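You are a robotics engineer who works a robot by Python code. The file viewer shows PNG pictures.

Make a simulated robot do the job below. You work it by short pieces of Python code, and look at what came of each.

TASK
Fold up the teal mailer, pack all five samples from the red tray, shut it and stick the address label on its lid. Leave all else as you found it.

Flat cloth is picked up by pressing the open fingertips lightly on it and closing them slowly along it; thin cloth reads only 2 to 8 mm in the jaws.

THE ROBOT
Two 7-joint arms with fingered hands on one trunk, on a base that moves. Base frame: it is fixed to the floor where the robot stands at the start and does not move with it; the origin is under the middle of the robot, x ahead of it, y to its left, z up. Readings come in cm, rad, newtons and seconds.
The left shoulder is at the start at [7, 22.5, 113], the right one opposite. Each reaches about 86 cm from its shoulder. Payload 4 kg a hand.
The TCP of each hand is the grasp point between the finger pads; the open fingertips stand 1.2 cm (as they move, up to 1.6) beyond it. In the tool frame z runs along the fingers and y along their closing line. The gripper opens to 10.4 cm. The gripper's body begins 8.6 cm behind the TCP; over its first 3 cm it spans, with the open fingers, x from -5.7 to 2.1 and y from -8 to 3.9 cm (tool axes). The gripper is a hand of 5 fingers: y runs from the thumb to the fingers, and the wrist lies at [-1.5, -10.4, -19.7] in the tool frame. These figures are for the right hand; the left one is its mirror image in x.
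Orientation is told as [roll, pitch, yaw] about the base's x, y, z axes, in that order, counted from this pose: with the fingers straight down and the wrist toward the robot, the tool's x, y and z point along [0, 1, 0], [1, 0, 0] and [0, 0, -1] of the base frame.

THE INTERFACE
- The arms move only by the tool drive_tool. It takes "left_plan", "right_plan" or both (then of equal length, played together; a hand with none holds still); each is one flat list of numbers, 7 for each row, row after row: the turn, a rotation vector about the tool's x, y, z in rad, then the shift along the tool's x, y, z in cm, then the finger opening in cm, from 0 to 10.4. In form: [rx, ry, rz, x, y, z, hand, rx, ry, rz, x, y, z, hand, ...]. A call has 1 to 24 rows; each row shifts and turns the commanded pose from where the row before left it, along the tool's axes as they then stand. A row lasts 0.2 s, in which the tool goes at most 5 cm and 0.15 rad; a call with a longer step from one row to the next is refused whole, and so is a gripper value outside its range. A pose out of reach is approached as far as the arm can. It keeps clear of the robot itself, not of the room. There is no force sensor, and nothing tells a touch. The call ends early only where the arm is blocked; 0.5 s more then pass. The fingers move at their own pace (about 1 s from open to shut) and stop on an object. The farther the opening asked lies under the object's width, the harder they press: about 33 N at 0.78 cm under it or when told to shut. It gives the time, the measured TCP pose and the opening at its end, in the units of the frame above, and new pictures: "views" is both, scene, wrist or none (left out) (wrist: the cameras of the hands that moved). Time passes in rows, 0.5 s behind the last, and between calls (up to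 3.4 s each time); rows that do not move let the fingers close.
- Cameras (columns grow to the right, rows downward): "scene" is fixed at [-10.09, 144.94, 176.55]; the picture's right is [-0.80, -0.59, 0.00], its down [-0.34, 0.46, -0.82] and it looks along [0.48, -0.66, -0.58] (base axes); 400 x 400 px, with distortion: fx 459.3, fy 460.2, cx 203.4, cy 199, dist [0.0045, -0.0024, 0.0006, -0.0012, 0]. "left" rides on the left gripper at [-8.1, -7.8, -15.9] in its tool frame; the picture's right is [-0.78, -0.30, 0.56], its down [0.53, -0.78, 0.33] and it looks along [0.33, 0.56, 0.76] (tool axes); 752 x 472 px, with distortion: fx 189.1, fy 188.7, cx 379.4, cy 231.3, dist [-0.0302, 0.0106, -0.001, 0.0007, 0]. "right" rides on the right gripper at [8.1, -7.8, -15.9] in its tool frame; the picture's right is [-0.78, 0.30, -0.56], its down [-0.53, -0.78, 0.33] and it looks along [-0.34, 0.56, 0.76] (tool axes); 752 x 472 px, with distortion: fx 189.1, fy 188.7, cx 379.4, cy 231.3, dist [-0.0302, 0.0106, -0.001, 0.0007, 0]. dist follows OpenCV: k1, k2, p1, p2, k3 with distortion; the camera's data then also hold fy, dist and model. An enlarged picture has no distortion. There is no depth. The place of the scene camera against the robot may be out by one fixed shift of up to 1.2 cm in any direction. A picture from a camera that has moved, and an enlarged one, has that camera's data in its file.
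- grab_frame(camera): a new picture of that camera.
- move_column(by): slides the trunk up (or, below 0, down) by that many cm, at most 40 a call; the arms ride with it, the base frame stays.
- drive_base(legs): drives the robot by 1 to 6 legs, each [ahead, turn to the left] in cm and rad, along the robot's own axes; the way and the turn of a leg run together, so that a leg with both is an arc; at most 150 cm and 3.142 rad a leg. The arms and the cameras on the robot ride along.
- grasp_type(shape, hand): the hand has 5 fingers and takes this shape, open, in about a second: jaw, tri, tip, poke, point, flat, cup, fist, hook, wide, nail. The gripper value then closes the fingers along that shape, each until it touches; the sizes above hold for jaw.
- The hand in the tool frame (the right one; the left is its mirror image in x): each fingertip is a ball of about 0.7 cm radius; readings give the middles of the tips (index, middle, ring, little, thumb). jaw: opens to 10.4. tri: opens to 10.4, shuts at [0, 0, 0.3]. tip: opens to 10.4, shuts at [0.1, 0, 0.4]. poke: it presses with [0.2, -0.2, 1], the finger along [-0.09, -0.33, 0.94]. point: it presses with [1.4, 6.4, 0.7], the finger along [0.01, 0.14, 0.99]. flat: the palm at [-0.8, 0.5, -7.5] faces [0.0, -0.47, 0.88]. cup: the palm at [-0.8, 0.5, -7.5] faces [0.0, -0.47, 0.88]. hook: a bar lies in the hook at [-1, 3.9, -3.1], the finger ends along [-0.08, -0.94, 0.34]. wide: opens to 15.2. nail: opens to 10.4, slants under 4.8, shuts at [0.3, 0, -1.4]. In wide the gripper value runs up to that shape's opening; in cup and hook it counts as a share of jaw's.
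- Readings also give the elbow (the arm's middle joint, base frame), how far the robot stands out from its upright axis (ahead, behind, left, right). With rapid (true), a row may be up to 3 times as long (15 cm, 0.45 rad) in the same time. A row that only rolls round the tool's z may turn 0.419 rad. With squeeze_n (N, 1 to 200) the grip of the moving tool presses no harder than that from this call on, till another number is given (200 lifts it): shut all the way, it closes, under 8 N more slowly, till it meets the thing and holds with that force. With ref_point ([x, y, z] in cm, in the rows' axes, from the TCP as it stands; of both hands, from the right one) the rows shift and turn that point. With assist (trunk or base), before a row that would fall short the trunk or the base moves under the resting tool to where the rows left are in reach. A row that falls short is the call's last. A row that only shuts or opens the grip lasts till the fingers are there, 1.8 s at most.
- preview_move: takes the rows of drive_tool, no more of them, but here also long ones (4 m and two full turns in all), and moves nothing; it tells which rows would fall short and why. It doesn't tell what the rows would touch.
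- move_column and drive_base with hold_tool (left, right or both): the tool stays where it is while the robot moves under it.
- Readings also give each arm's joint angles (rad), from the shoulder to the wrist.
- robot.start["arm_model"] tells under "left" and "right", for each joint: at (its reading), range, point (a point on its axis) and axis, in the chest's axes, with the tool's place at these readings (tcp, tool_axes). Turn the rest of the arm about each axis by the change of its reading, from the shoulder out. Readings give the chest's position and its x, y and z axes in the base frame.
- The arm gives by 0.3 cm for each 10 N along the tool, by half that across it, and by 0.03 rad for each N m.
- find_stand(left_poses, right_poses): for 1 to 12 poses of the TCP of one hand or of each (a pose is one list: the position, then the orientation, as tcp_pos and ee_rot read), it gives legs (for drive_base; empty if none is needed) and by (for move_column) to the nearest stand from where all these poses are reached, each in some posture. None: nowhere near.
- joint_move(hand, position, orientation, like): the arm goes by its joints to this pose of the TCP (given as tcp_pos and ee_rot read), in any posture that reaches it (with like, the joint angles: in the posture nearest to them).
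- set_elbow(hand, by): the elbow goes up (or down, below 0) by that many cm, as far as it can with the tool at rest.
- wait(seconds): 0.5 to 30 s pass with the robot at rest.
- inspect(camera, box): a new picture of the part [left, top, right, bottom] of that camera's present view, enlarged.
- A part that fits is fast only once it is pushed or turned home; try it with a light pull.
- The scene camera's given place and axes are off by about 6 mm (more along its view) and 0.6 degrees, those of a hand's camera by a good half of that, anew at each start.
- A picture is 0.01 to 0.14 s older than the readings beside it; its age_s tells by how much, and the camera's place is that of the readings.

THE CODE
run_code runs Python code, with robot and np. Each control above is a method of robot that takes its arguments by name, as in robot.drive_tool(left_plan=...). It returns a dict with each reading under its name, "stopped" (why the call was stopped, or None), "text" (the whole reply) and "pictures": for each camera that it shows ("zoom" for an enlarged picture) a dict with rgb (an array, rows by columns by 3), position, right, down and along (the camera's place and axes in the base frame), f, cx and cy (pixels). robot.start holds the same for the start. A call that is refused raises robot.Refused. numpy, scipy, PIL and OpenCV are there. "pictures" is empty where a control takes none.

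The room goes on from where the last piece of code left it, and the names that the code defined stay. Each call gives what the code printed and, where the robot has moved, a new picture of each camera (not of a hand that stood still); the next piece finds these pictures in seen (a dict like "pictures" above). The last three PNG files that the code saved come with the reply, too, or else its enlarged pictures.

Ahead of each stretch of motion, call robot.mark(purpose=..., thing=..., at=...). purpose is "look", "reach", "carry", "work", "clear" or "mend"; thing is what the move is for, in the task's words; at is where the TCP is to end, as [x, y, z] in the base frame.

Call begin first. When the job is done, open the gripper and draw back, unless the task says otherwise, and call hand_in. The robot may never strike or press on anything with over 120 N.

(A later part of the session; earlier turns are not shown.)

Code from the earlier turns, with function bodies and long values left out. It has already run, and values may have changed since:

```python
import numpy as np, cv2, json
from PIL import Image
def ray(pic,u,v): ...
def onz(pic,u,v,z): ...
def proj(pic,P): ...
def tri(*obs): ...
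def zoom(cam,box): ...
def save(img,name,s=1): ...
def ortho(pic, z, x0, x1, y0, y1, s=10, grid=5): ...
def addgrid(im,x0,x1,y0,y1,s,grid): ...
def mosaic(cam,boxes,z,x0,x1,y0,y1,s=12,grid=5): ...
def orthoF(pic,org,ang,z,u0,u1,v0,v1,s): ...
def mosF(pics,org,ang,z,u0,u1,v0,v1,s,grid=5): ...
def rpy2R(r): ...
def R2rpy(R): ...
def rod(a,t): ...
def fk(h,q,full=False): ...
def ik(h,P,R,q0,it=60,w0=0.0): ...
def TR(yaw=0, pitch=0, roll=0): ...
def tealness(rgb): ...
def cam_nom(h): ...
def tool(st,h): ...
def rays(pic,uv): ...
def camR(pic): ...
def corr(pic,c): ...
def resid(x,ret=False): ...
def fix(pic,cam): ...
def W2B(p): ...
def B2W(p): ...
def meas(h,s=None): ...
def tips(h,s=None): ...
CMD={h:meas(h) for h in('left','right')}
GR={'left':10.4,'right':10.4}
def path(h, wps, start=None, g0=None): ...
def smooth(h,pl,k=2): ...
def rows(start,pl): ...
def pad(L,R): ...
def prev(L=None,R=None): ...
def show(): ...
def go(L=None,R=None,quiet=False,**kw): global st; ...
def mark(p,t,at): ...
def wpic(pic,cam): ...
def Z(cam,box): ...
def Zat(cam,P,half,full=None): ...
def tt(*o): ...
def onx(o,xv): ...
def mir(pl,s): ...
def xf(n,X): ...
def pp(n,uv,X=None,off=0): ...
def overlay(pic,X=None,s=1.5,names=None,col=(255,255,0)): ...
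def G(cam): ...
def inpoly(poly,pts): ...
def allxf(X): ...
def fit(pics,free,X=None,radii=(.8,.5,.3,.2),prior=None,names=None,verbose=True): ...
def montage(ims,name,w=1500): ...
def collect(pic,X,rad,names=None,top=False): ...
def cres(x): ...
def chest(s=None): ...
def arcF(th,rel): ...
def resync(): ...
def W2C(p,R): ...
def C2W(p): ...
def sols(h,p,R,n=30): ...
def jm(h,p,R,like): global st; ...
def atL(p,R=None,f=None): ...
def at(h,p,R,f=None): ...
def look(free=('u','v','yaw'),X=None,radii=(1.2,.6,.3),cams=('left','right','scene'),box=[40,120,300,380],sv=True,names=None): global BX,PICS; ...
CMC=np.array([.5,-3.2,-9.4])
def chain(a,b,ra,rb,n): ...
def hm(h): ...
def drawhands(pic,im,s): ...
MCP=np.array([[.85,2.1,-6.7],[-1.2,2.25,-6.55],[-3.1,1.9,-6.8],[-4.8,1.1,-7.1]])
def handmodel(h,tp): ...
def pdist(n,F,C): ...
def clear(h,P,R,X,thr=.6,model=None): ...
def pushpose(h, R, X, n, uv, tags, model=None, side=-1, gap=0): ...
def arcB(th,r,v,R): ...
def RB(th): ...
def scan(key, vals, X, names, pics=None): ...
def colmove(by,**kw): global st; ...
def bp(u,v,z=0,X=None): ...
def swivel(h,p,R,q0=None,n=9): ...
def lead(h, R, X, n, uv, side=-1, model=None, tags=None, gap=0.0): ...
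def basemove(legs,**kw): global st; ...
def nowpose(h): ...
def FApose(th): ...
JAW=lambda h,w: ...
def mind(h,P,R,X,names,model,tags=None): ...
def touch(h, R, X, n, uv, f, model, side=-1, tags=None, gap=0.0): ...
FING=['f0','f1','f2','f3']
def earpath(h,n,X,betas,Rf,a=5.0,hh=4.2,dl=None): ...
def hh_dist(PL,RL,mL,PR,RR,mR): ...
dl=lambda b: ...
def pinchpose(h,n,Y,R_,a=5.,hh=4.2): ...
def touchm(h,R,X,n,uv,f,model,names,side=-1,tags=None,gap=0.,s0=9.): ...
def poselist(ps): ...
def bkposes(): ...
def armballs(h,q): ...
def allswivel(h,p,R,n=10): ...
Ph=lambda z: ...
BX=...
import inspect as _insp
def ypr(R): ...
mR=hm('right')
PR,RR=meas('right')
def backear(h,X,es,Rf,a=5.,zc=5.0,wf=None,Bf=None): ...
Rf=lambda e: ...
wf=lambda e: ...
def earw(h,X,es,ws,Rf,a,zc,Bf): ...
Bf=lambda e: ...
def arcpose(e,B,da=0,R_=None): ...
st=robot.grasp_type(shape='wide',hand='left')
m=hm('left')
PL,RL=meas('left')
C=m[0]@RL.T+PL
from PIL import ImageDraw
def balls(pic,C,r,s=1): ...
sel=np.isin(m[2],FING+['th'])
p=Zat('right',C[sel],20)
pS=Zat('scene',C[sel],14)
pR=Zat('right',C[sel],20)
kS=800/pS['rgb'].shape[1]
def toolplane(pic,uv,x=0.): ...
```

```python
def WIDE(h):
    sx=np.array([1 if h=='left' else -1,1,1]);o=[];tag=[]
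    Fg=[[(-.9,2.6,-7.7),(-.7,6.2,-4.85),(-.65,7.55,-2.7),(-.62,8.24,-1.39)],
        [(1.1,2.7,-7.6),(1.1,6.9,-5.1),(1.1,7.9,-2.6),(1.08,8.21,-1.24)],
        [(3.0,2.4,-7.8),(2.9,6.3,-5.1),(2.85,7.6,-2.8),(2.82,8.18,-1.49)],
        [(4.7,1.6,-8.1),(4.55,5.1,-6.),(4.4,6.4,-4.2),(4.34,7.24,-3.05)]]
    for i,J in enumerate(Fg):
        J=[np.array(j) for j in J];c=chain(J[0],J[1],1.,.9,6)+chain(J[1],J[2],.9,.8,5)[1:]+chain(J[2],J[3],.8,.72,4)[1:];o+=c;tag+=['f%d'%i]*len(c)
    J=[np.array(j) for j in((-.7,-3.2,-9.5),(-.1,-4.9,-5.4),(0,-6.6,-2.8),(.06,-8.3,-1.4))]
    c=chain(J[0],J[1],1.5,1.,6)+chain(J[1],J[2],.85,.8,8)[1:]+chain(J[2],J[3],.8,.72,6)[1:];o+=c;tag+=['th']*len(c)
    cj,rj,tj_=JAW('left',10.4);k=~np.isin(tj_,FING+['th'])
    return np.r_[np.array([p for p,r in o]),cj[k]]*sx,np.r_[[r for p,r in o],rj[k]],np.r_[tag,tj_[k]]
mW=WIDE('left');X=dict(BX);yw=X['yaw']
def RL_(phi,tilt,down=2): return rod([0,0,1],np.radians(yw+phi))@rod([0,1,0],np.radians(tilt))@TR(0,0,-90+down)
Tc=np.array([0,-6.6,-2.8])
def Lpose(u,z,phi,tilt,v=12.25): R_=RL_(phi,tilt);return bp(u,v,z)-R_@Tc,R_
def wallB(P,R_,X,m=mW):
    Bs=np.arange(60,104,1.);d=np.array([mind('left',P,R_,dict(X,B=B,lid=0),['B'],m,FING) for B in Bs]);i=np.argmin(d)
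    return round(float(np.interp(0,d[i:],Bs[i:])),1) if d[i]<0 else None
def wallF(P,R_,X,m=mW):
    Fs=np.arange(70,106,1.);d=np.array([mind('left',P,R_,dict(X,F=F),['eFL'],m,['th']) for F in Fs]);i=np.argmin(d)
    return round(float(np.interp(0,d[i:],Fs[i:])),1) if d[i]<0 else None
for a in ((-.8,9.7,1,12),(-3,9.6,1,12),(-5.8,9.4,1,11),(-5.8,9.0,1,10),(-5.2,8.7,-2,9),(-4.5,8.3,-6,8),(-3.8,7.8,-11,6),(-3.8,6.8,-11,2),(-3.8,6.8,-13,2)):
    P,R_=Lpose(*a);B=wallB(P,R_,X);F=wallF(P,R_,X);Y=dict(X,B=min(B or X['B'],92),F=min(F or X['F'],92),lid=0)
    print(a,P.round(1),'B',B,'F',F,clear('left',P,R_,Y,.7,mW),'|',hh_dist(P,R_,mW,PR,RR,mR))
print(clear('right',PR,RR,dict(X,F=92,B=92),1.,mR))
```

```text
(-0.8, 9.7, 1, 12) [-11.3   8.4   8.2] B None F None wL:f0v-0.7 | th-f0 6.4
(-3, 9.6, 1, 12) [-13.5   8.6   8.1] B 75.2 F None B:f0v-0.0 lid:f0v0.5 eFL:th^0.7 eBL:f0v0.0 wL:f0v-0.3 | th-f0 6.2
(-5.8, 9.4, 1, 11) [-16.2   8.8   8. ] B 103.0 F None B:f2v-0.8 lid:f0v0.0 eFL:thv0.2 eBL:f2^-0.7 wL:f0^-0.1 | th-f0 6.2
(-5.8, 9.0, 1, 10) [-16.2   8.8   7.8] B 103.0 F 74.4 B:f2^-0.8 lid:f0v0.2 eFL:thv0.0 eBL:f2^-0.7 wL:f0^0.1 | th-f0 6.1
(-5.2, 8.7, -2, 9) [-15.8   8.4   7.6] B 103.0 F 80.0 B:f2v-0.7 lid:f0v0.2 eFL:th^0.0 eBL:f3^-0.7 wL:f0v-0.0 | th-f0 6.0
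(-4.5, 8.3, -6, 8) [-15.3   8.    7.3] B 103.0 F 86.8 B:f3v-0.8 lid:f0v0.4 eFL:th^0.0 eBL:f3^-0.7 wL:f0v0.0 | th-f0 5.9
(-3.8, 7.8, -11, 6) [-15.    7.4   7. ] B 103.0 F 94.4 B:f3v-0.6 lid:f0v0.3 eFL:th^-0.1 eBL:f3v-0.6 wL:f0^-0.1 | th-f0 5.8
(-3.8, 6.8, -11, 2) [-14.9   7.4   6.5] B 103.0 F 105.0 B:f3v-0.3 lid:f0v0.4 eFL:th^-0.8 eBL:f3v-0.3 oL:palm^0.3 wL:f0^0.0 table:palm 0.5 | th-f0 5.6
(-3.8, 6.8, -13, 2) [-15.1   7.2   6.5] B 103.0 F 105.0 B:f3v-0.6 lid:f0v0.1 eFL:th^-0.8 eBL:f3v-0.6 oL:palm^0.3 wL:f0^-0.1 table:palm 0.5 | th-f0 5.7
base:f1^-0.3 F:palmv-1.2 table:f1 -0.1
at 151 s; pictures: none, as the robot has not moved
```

```python
def span(z,phi,tilt,B,v=12.25,X=X):
    lo,hi=-9,0
    for u in np.arange(1,-9,-.05):
        P,R_=Lpose(u,z,phi,tilt,v)
        if mind('left',P,R_,dict(X,B=B,lid=0),['B'],mW,FING)<0: return round(u,2)
for tilt in (-3,0,3,6):
    for v in (12.25,12.75):
        print('tilt',tilt,'v',v,[(phi,span(9.0,phi,tilt,91,v),span(7.8,phi,tilt,91,v)) for phi in (4,2,0,-3,-6,-9)])
for a in ((-5.6,9.0,2,2),(-4.2,7.8,-5,2)):
    P,R_=Lpose(*a);Y=dict(X,B=91,lid=0);Rb,tb=xf('base',X)
    print(a,clear('left',P,R_,Y,.7,mW),((np.array(st['left_fingertips'])@R_.T+P-tb)@Rb).round(1).tolist())
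```

```text
tilt -3 v 12.25 [(4, np.float64(-6.0), np.float64(-5.95)), (2, np.float64(-5.7), np.float64(-5.7)), (0, np.float64(-5.35), np.float64(-5.35)), (-3, np.float64(-4.8), np.float64(-4.8)), (-6, np.float64(-4.4), np.float64(-4.4)), (-9, np.float64(-4.0), np.float64(-3.95))]
tilt -3 v 12.75 [(4, np.float64(-6.25), np.float64(-6.15)), (2, np.float64(-6.0), np.float64(-5.95)), (0, np.float64(-5.7), np.float64(-5.7)), (-3, np.float64(-5.2), np.float64(-5.15)), (-6, np.float64(-4.75), np.float64(-4.7)), (-9, np.float64(-4.25), np.float64(-4.25))]
tilt 0 v 12.25 [(4, np.float64(-5.85), np.float64(-5.8)), (2, np.float64(-5.55), np.float64(-5.55)), (0, np.float64(-5.15), np.float64(-5.15)), (-3, np.float64(-4.6), np.float64(-4.6)), (-6, np.float64(-4.2), np.float64(-4.2)), (-9, np.float64(-3.8), np.float64(-3.75))]
tilt 0 v 12.75 [(4, np.float64(-6.1), np.float64(-6.1)), (2, np.float64(-5.85), np.float64(-5.8)), (0, np.float64(-5.6), np.float64(-5.55)), (-3, np.float64(-5.0), np.float64(-4.95)), (-6, np.float64(-4.5), np.float64(-4.5)), (-9, np.float64(-4.05), np.float64(-4.05))]
tilt 3 v 12.25 [(4, np.float64(-5.65), np.float64(-5.65)), (2, np.float64(-5.4), np.float64(-5.35)), (0, np.float64(-4.9), np.float64(-4.85)), (-3, np.float64(-4.35), np.float64(-4.35)), (-6, np.float64(-3.95), np.float64(-3.95)), (-9, np.float64(-3.55), np.float64(-3.55))]
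tilt 3 v 12.75 [(4, np.float64(-5.95), np.float64(-5.9)), (2, np.float64(-5.65), np.float64(-5.65)), (0, np.float64(-5.4), np.float64(-5.4)), (-3, np.float64(-4.75), np.float64(-4.7)), (-6, np.float64(-4.25), np.float64(-4.25)), (-9, np.float64(-3.85), np.float64(-3.8))]
tilt 6 v 12.25 [(4, np.float64(-5.45), np.float64(-5.4)), (2, np.float64(-5.15), np.float64(-5.15)), (0, np.float64(-4.6), np.float64(-4.55)), (-3, np.float64(-4.1), np.float64(-4.05)), (-6, np.float64(-3.7), np.float64(-3.7)), (-9, np.float64(-3.3), np.float64(-3.3))]
tilt 6 v 12.75 [(4, np.float64(-5.7), np.float64(-5.7)), (2, np.float64(-5.45), np.float64(-5.4)), (0, np.float64(-5.2), np.float64(-5.15)), (-3, np.float64(-4.45), np.float64(-4.45)), (-6, np.float64(-4.0), np.float64(-3.95)), (-9, np.float64(-3.6), np.float64(-3.55))]
(-5.6, 9.0, 2, 2) B:f2v-0.2 lid:f0v0.3 eFL:th^-0.2 eBL:f2v-0.2 wL:f0^-0.9 [[9.3, 11.3, 8.9], [9.2, 11.2, 7.2], [9.1, 11.6, 5.4], [8.1, 13.1, 4.0], [-7.2, 10.8, 8.8]]
(-4.2, 7.8, -5, 2) B:f3v-0.1 lid:f0v0.6 eFL:th^-0.8 eBL:f3v-0.1 wL:f0v-0.4 [[10.5, 9.5, 7.7], [10.4, 9.4, 6.0], [10.3, 9.8, 4.2], [9.5, 11.5, 2.8], [-6.0, 11.0, 7.6]]
at 151 s; pictures: none, as the robot has not moved
```

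```python
def Lw(u,z,phi,tilt=0,v=12.25,stp=2.): 
    P,R_=Lpose(u,z,phi,tilt,v);return (P,R_,15.2,stp)
wps=[Lw(2.2,8.6,1,4,17,3),Lw(1.2,8.6,0,4,12.4,2),Lw(-.5,9.3,0,2),Lw(-2.5,9.6,0,0,stp=1.2),Lw(-5.2,9.5,1,0,stp=1.)]
pl=smooth('left',path('left',wps),1)
q=np.array(st['left_joint angles'])
for P,R_,w in pl:
    B=wallB(P,R_,X);Y=dict(X,B=min(max(B or 0,X['B']),92));q,er=ik('left',*W2C(P,R_),q)
    print(P.round(1),B,clear('left',P,R_,Y,.7,mW),'|',hh_dist(P,R_,mW,PR,RR,mR),q.round(2))
r=prev(pl)
```

```text
[-7.6 15.1  8. ] None  | th-f0 12.6 [ 0.06  0.8  -0.31  1.58  2.47 -0.73 -0.18]
[-7.8 13.   8. ] None  | th-f0 10.8 [ 0.08  0.8  -0.37  1.61  2.44 -0.67 -0.13]
[-8.2 11.3  8. ] None  | th-f0 9.2 [ 0.09  0.79 -0.4   1.65  2.41 -0.63 -0.11]
[-8.7  9.7  8. ] None wL:f0v0.3 | th-f0 7.8 [ 0.09  0.78 -0.43  1.68  2.39 -0.6  -0.1 ]
[-9.5  8.6  8.3] None wL:f0^-0.7 | th-f0 6.6 [ 0.08  0.78 -0.44  1.71  2.38 -0.57 -0.1 ]
[-10.7   8.2   8.8] None lid:f0v0.5 wL:f0^-0.8 | th-f0 6.1 [ 0.04  0.79 -0.42  1.76  2.38 -0.55 -0.12]
[-11.9   8.3   9.2] 60.3 B:f2v0.4 lid:f0v-0.6 eBL:f2v0.4 wL:f0v-0.8 | th-f0 6.1 [-0.01  0.79 -0.38  1.8   2.39 -0.55 -0.15]
[-12.8   8.4   9.4] 67.7 B:f2v0.0 lid:f0^-0.7 eFL:th^0.7 eBL:f2v0.0 wL:f1^-0.9 | th-f0 6.0 [-0.05  0.79 -0.36  1.83  2.4  -0.55 -0.17]
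[-13.7   8.5   9.5] 74.6 B:f2v0.0 lid:f0v-0.6 eFL:th^0.6 eBL:f2v0.0 wL:f0^-0.8 | th-f0 6.0 [-0.09  0.8  -0.33  1.86  2.41 -0.54 -0.19]
[-14.6   8.6   9.4] 81.7 B:f2v-0.0 lid:f0v-0.2 eFL:th^0.4 eBL:f2v-0.0 wL:f0v-0.8 | th-f0 6.0 [-0.13  0.8  -0.31  1.89  2.41 -0.53 -0.2 ]
[-15.5   8.8   9.4] 89.5 B:f3v0.0 lid:f0v0.2 eFL:th^0.3 eBL:f3v0.0 wL:f0v-0.8 | th-f0 6.1 [-0.18  0.8  -0.29  1.91  2.42 -0.52 -0.22]
n 11 k 1 every row is in reach
left fingertips at the last pose, as now bent (base frame): [[45.6, 79.6, 96.0], [45.6, 79.4, 94.3], [45.6, 79.8, 92.6], [44.5, 81.3, 91.1], [29.2, 78.2, 95.4]]
at 151 s; pictures: scene
```

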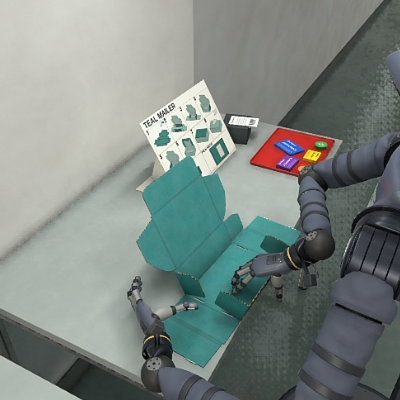

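```python
wps=[Lw(2.2,8.3,1,5,17,3),Lw(1.4,8.2,0,5,12.5,2),Lw(-.3,8.8,0,4),Lw(-2.3,9.4,0,2,stp=1.2),Lw(-5.1,9.4,1,0,stp=1.)]
pl=smooth('left',path('left',wps),1)
mark('work','back wall of the mailer, pulled upright',pl[-1][0]);go(pl);print(st['left_fingertips'])
look(('B','lid','u','v','yaw','eBL','wL','F','eFL'),dict(X,B=88,lid=3,wL=10),radii=(2,1.2,.6,.3))
```

```text
left tcp [-15.19   8.9    9.21] err [ 0.19  0.15 -0.09] [-0.005  0.011  0.002] w 15.21 elbow [-52.  42.  14.] q [-0.17  0.8  -0.29  1.9   2.4  -0.53 -0.2 ]
right tcp [-24.86   2.05   0.52] err [0.1  0.06 0.95] [ 0.013 -0.039 -0.005] w 9.81 elbow [-28. -33.  16.] q [ 0.89  0.25 -1.79  2.19 -0.01 -1.66  1.54]
[[-0.51, 8.13, -1.5], [1.1, 8.28, -1.24], [2.78, 8.51, -1.72], [4.5, 7.61, -3.58], [-0.11, -8.29, -1.48]]
{'B': (91.65, 19), 'lid': (1.77, 7), 'u': (-17.82, ''), 'v': (-0.56, ''), 'yaw': (-5.34, ''), 'eBL': (85.28, 32), 'wL': (14.37, 56), 'F': (71.01, 23), 'eFL': (89.11, 50)} med 0.08
at 154 s; pictures: scene, left, a.png, b.png, c.png
```

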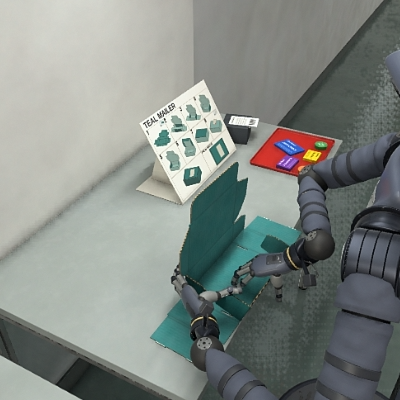

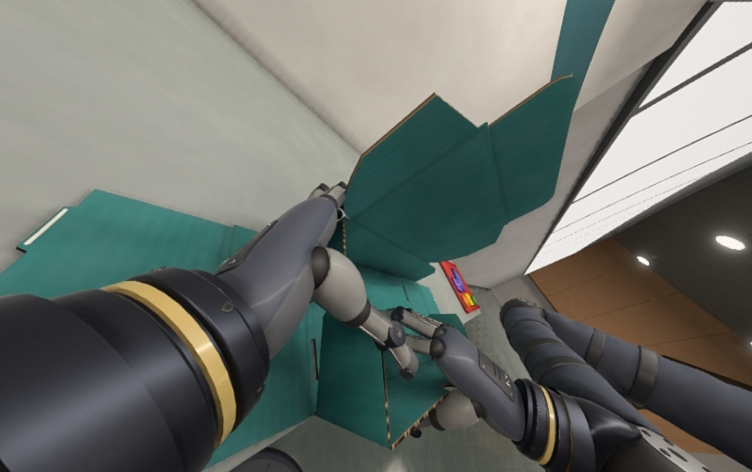

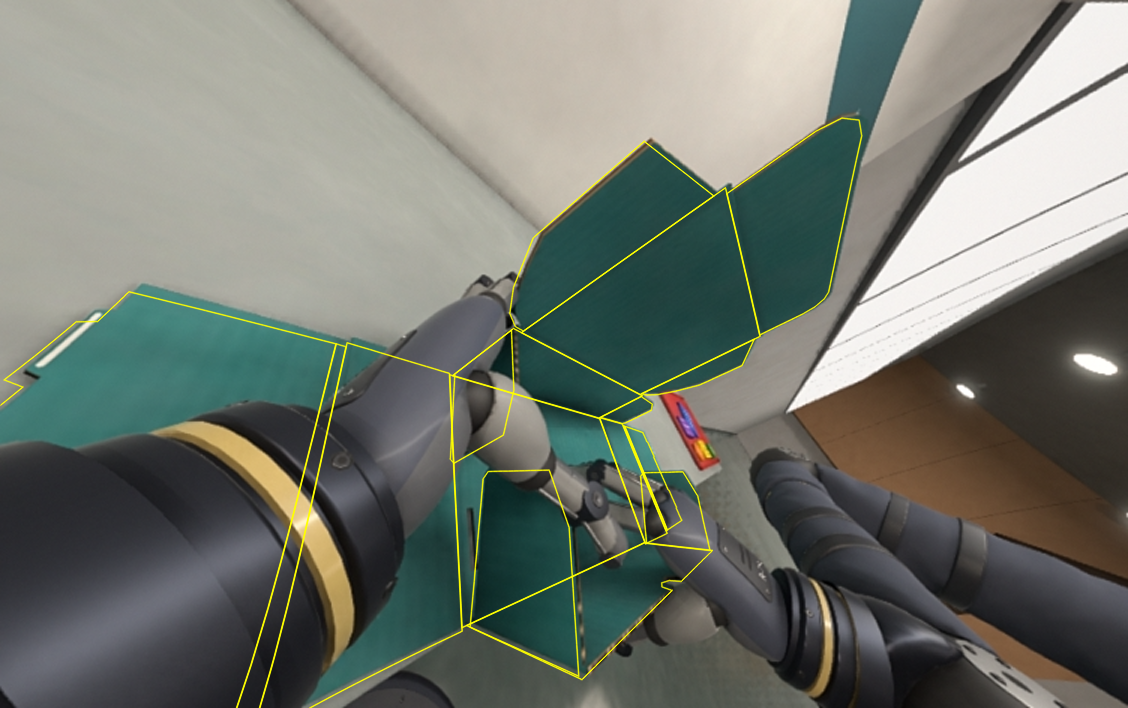

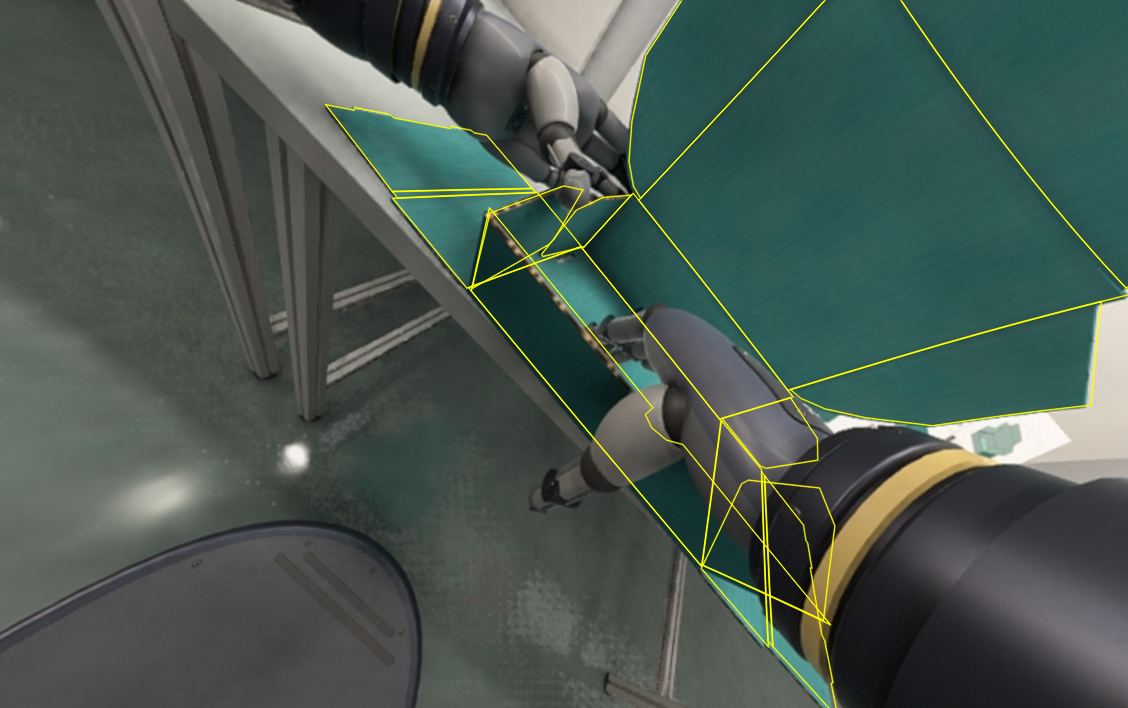

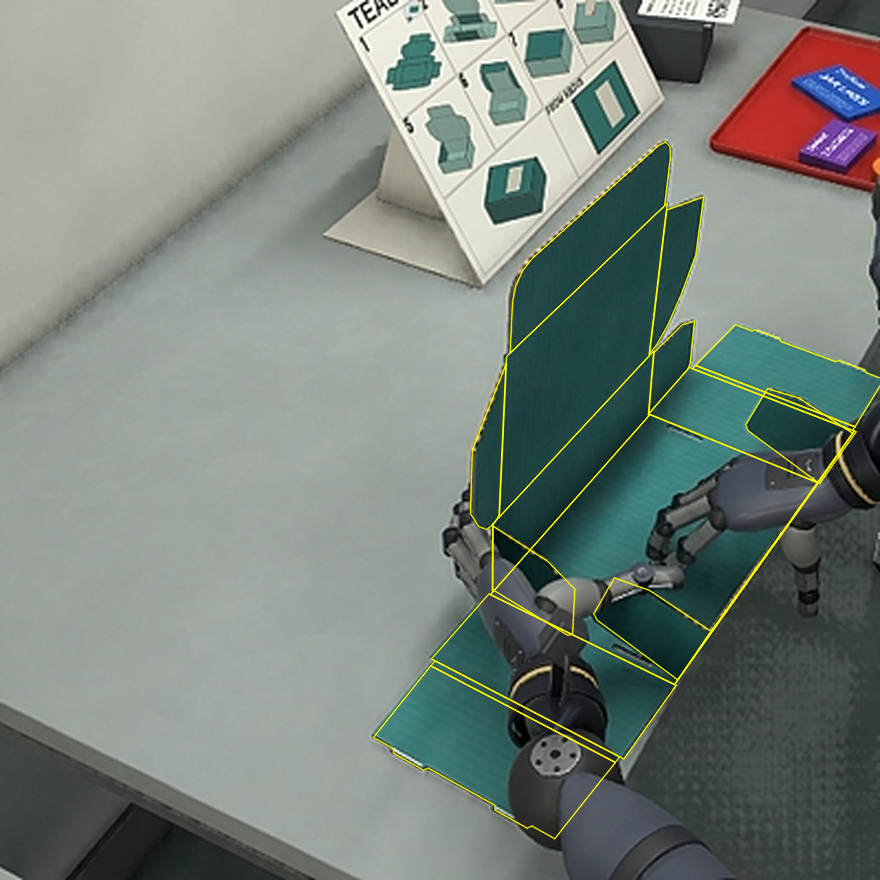

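```python
X=dict(BX);Rb,tb=xf('base',X);PL,RL=meas('left')
print('Tc rel',((PL+RL@Tc-tb)@Rb).round(2),'corner',((pp('eFL',[-15.04,17.38])-tb)@Rb).round(2),clear('left',PL,RL,X,.7,mW))
wps=[Lw(-5.15,8.6,1,0,stp=.8),Lw(-4.7,7.9,-2.5,0,stp=.9),Lw(-4.1,7.2,-6,0,stp=.9)]
pl=path('left',wps)
for P,R_,w in pl: print(P.round(1),wallB(P,R_,X),wallF(P,R_,X),clear('left',P,R_,dict(X,F=90),.5,mW))
mark('work','front-left ear of the mailer, pressed down',pl[-1][0]);go(pl);print(st['left_fingertips'])
look(('B','lid','u','v','yaw','eBL','wL','F','eFL'),dict(X,F=84,wL=5),radii=(2,1.2,.6,.3))
```

```text
Tc rel [-4.91 12.34  9.17] corner [-5.51 12.33  8.23] B:f3v0.4 eFL:th^0.1 eBL:f3v0.4 wL:f0v-0.6
[-15.4   8.8   8.9] 89.0 75.9 B:f3v0.2 eBL:f3v0.2 wL:f0v-0.8
[-15.4   8.8   8.5] 88.9 81.5 B:f3v0.1 eFL:th^0.4 eBL:f3v0.1 wL:f0v-0.5
[-15.2   8.4   7.8] 92.0 95.4 B:f3v-0.0 eFL:th^-0.2 eBL:f3v-0.0 wL:f0v-0.4
[-14.8   8.    7.1] 90.3 105.0 B:f3v0.0 eFL:th^-0.8 eBL:f3v0.0 wL:f0v-0.0
left tcp [-14.41   7.98   7.55] err [0.43 0.   0.45] [0.    0.022 0.004] w 15.18 elbow [-49.  42.  13.] q [-0.04  0.77 -0.37  1.76  2.39 -0.68 -0.19]
right tcp [-24.9    2.01   0.51] err [0.05 0.02 0.94] [ 0.015 -0.036 -0.001] w 9.83 elbow [-28. -33.  16.] q [ 0.89  0.25 -1.79  2.19 -0.01 -1.66  1.54]
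[[-0.61, 8.14, -1.3], [1.1, 8.28, -1.24], [2.78, 8.51, -1.72], [4.5, 7.61, -3.58], [-0.92, -8.0, -1.36]]
{'B': (91.56, 21), 'lid': (1.55, 5), 'u': (-17.88, ''), 'v': (-0.57, ''), 'yaw': (-5.36, ''), 'eBL': (89.35, 29), 'wL': (4.89, 58), 'F': (81.36, 77), 'eFL': (94.5, 44)} med 0.064
at 155 s; pictures: scene, left, a.png, b.png, c.png
```

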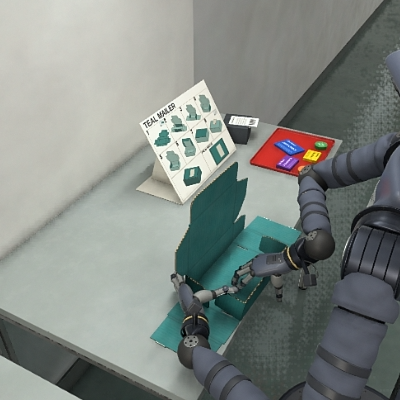

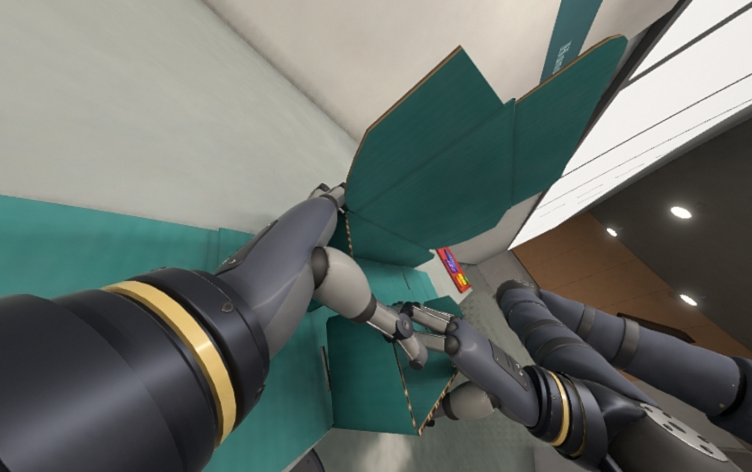

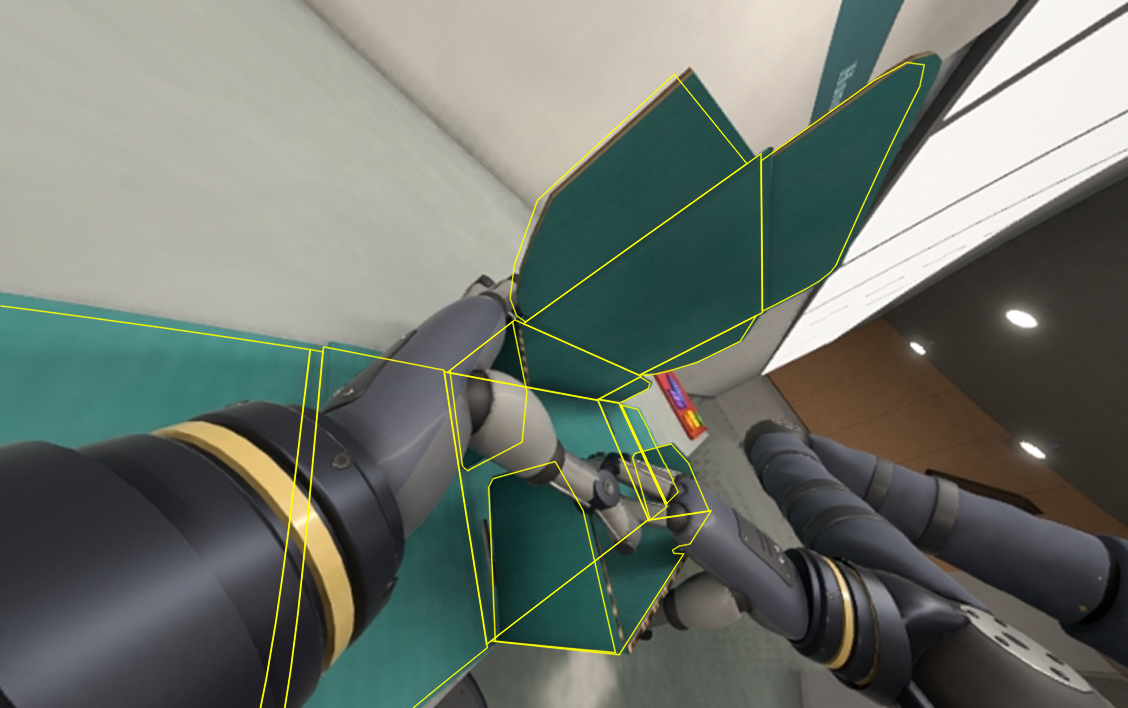

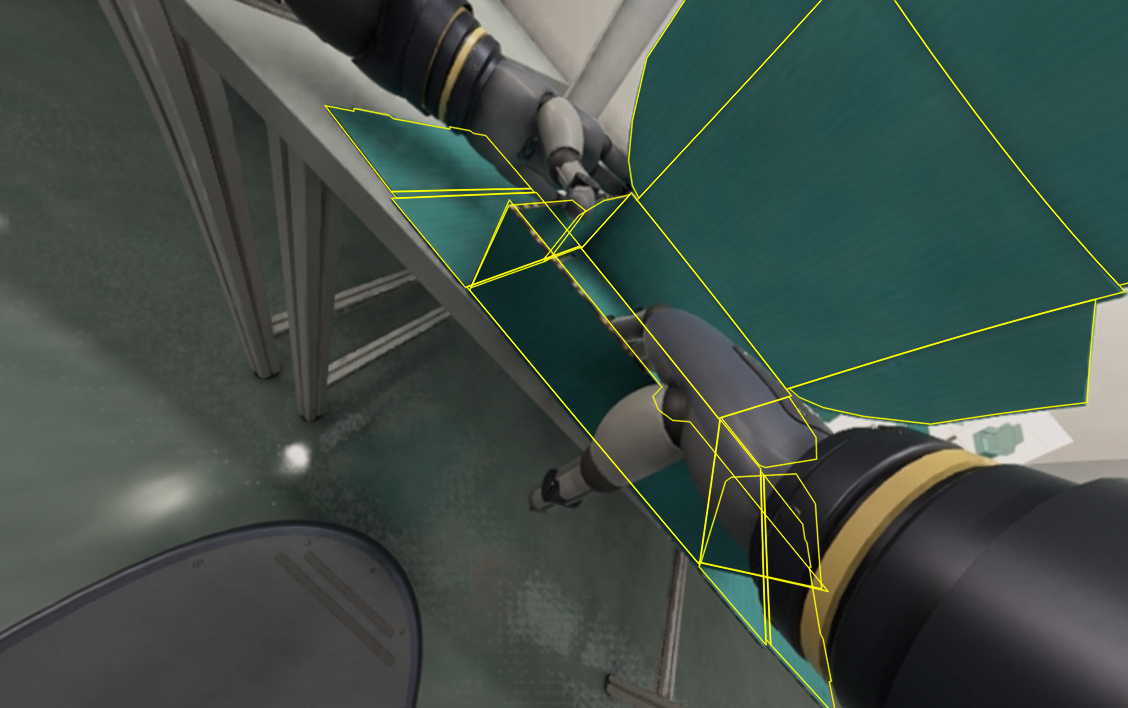

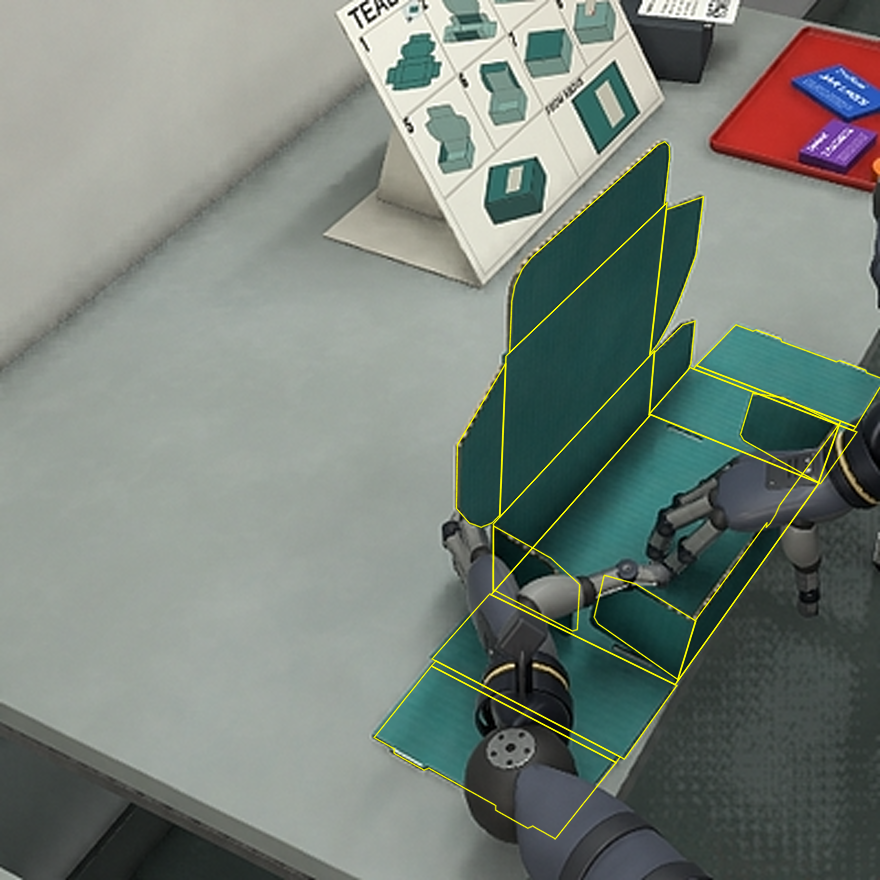

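```python
X=dict(BX);Rb,tb=xf('base',X);PL,RL=meas('left');PR,RR=meas('right')
print('Tc rel',((PL+RL@(Tc+[-.75,.2,0])-tb)@Rb).round(2),'corner',((pp('eFL',[-15.04,17.38])-tb)@Rb).round(2))
p=Zat('left',np.array([pp('eFL',[-15.04,17.38])]),45);save(p['rgb'],'a.png',1.2)
p=Zat('left',np.array([pp('F',[-15.6,2]),pp('F',[-15.6,-4])]),45);save(p['rgb'],'b.png',1.2)
p=Zat('scene',np.array([pp('eFL',[-15.04,17.38]),pp('F',[-15.6,-2])]),14);save(p['rgb'],'c.png',2.2)
```

```text
Tc rel [-3.42 12.24  8.34] corner [-4.09 11.85  7.63]
at 155 s; pictures: a.png, b.png, c.png
```

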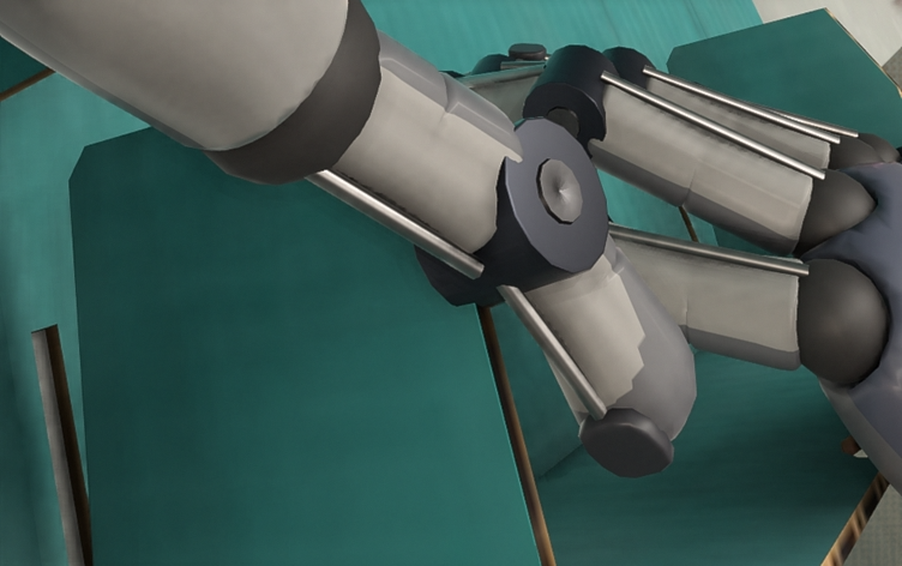

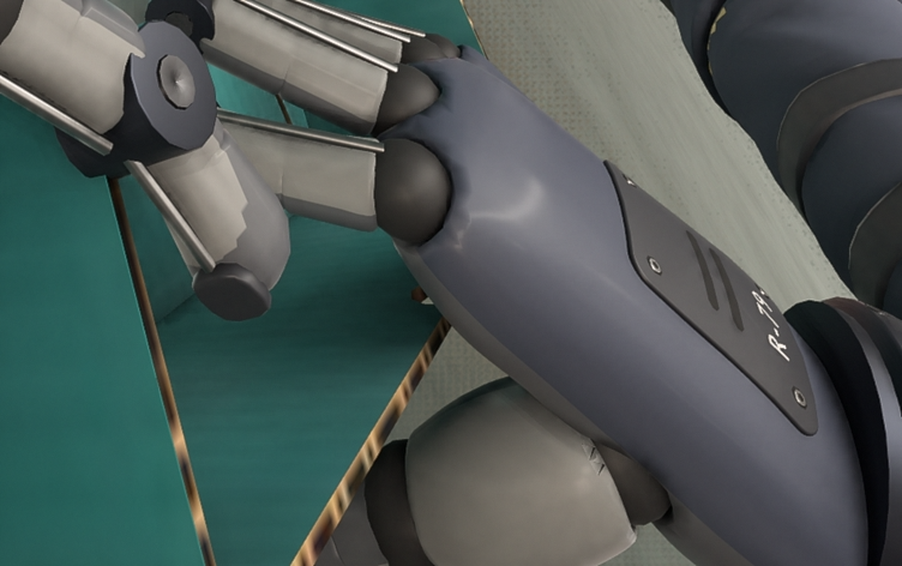

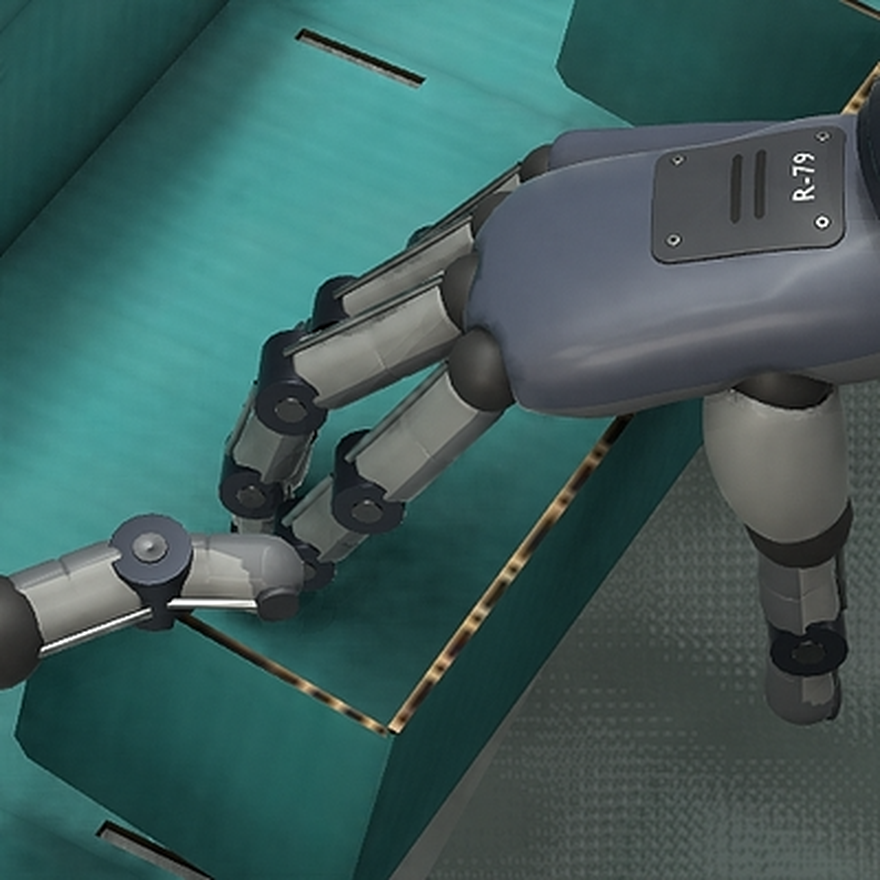

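```python
wps=[Lw(-3.9,6.6,-8,-3,stp=.7),Lw(-3.8,5.9,-9,-7,stp=.7)]
pl=path('left',wps)
for P,R_,w in pl: print(P.round(1),wallB(P,R_,X),clear('left',P,R_,dict(X,F=90),.5,mW))
mark('work','front-left ear of the mailer, pressed down',pl[-1][0]);go(pl);print(st['left_fingertips'])
look(('B','lid','u','v','yaw','eBL','wL','F','eFL','tp','dz'),dict(X,F=86),radii=(1.2,.6,.3))
```

```text
[-14.8   7.7   6.8] 90.2 B:f0v0.1 eFL:thv-0.8 eBL:f3v0.2 wL:f0v-0.3
[-14.9   7.6   6.6] 92.1 B:f0v-0.0 lid:f0v0.4 eFL:thv-0.8 eBL:f0v0.1 oL:palm^0.4 iL:wrist^0.3 wL:f0v-0.5 table:wrist 0.2
left tcp [-14.     7.89   7.54] err [0.85 0.25 0.93] [0.003 0.04  0.002] w 15.2 elbow [-48.  39.  11.] q [ 0.    0.7  -0.35  1.67  2.4  -0.81 -0.3 ]
right tcp [-24.95   1.94   0.43] err [ 0.   -0.04  0.86] [ 0.017 -0.038  0.   ] w 9.84 elbow [-28. -33.  16.] q [ 0.89  0.25 -1.79  2.19 -0.01 -1.66  1.53]
[[-0.52, 8.27, -1.53], [1.1, 8.28, -1.24], [2.78, 8.51, -1.72], [4.5, 7.7, -3.65], [-1.03, -7.83, -1.14]]
{'B': (90.44, 21), 'lid': (1.86, 8), 'u': (-18.01, ''), 'v': (-0.43, ''), 'yaw': (-4.73, ''), 'eBL': (85.64, 34), 'wL': (5.39, 64), 'F': (90.19, 85), 'eFL': (93.51, 49), 'tp': (-0.65, ''), 'dz': (-0.03, '')} med 0.052
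at 156 s; pictures: scene, left, a.png, b.png, c.png
```

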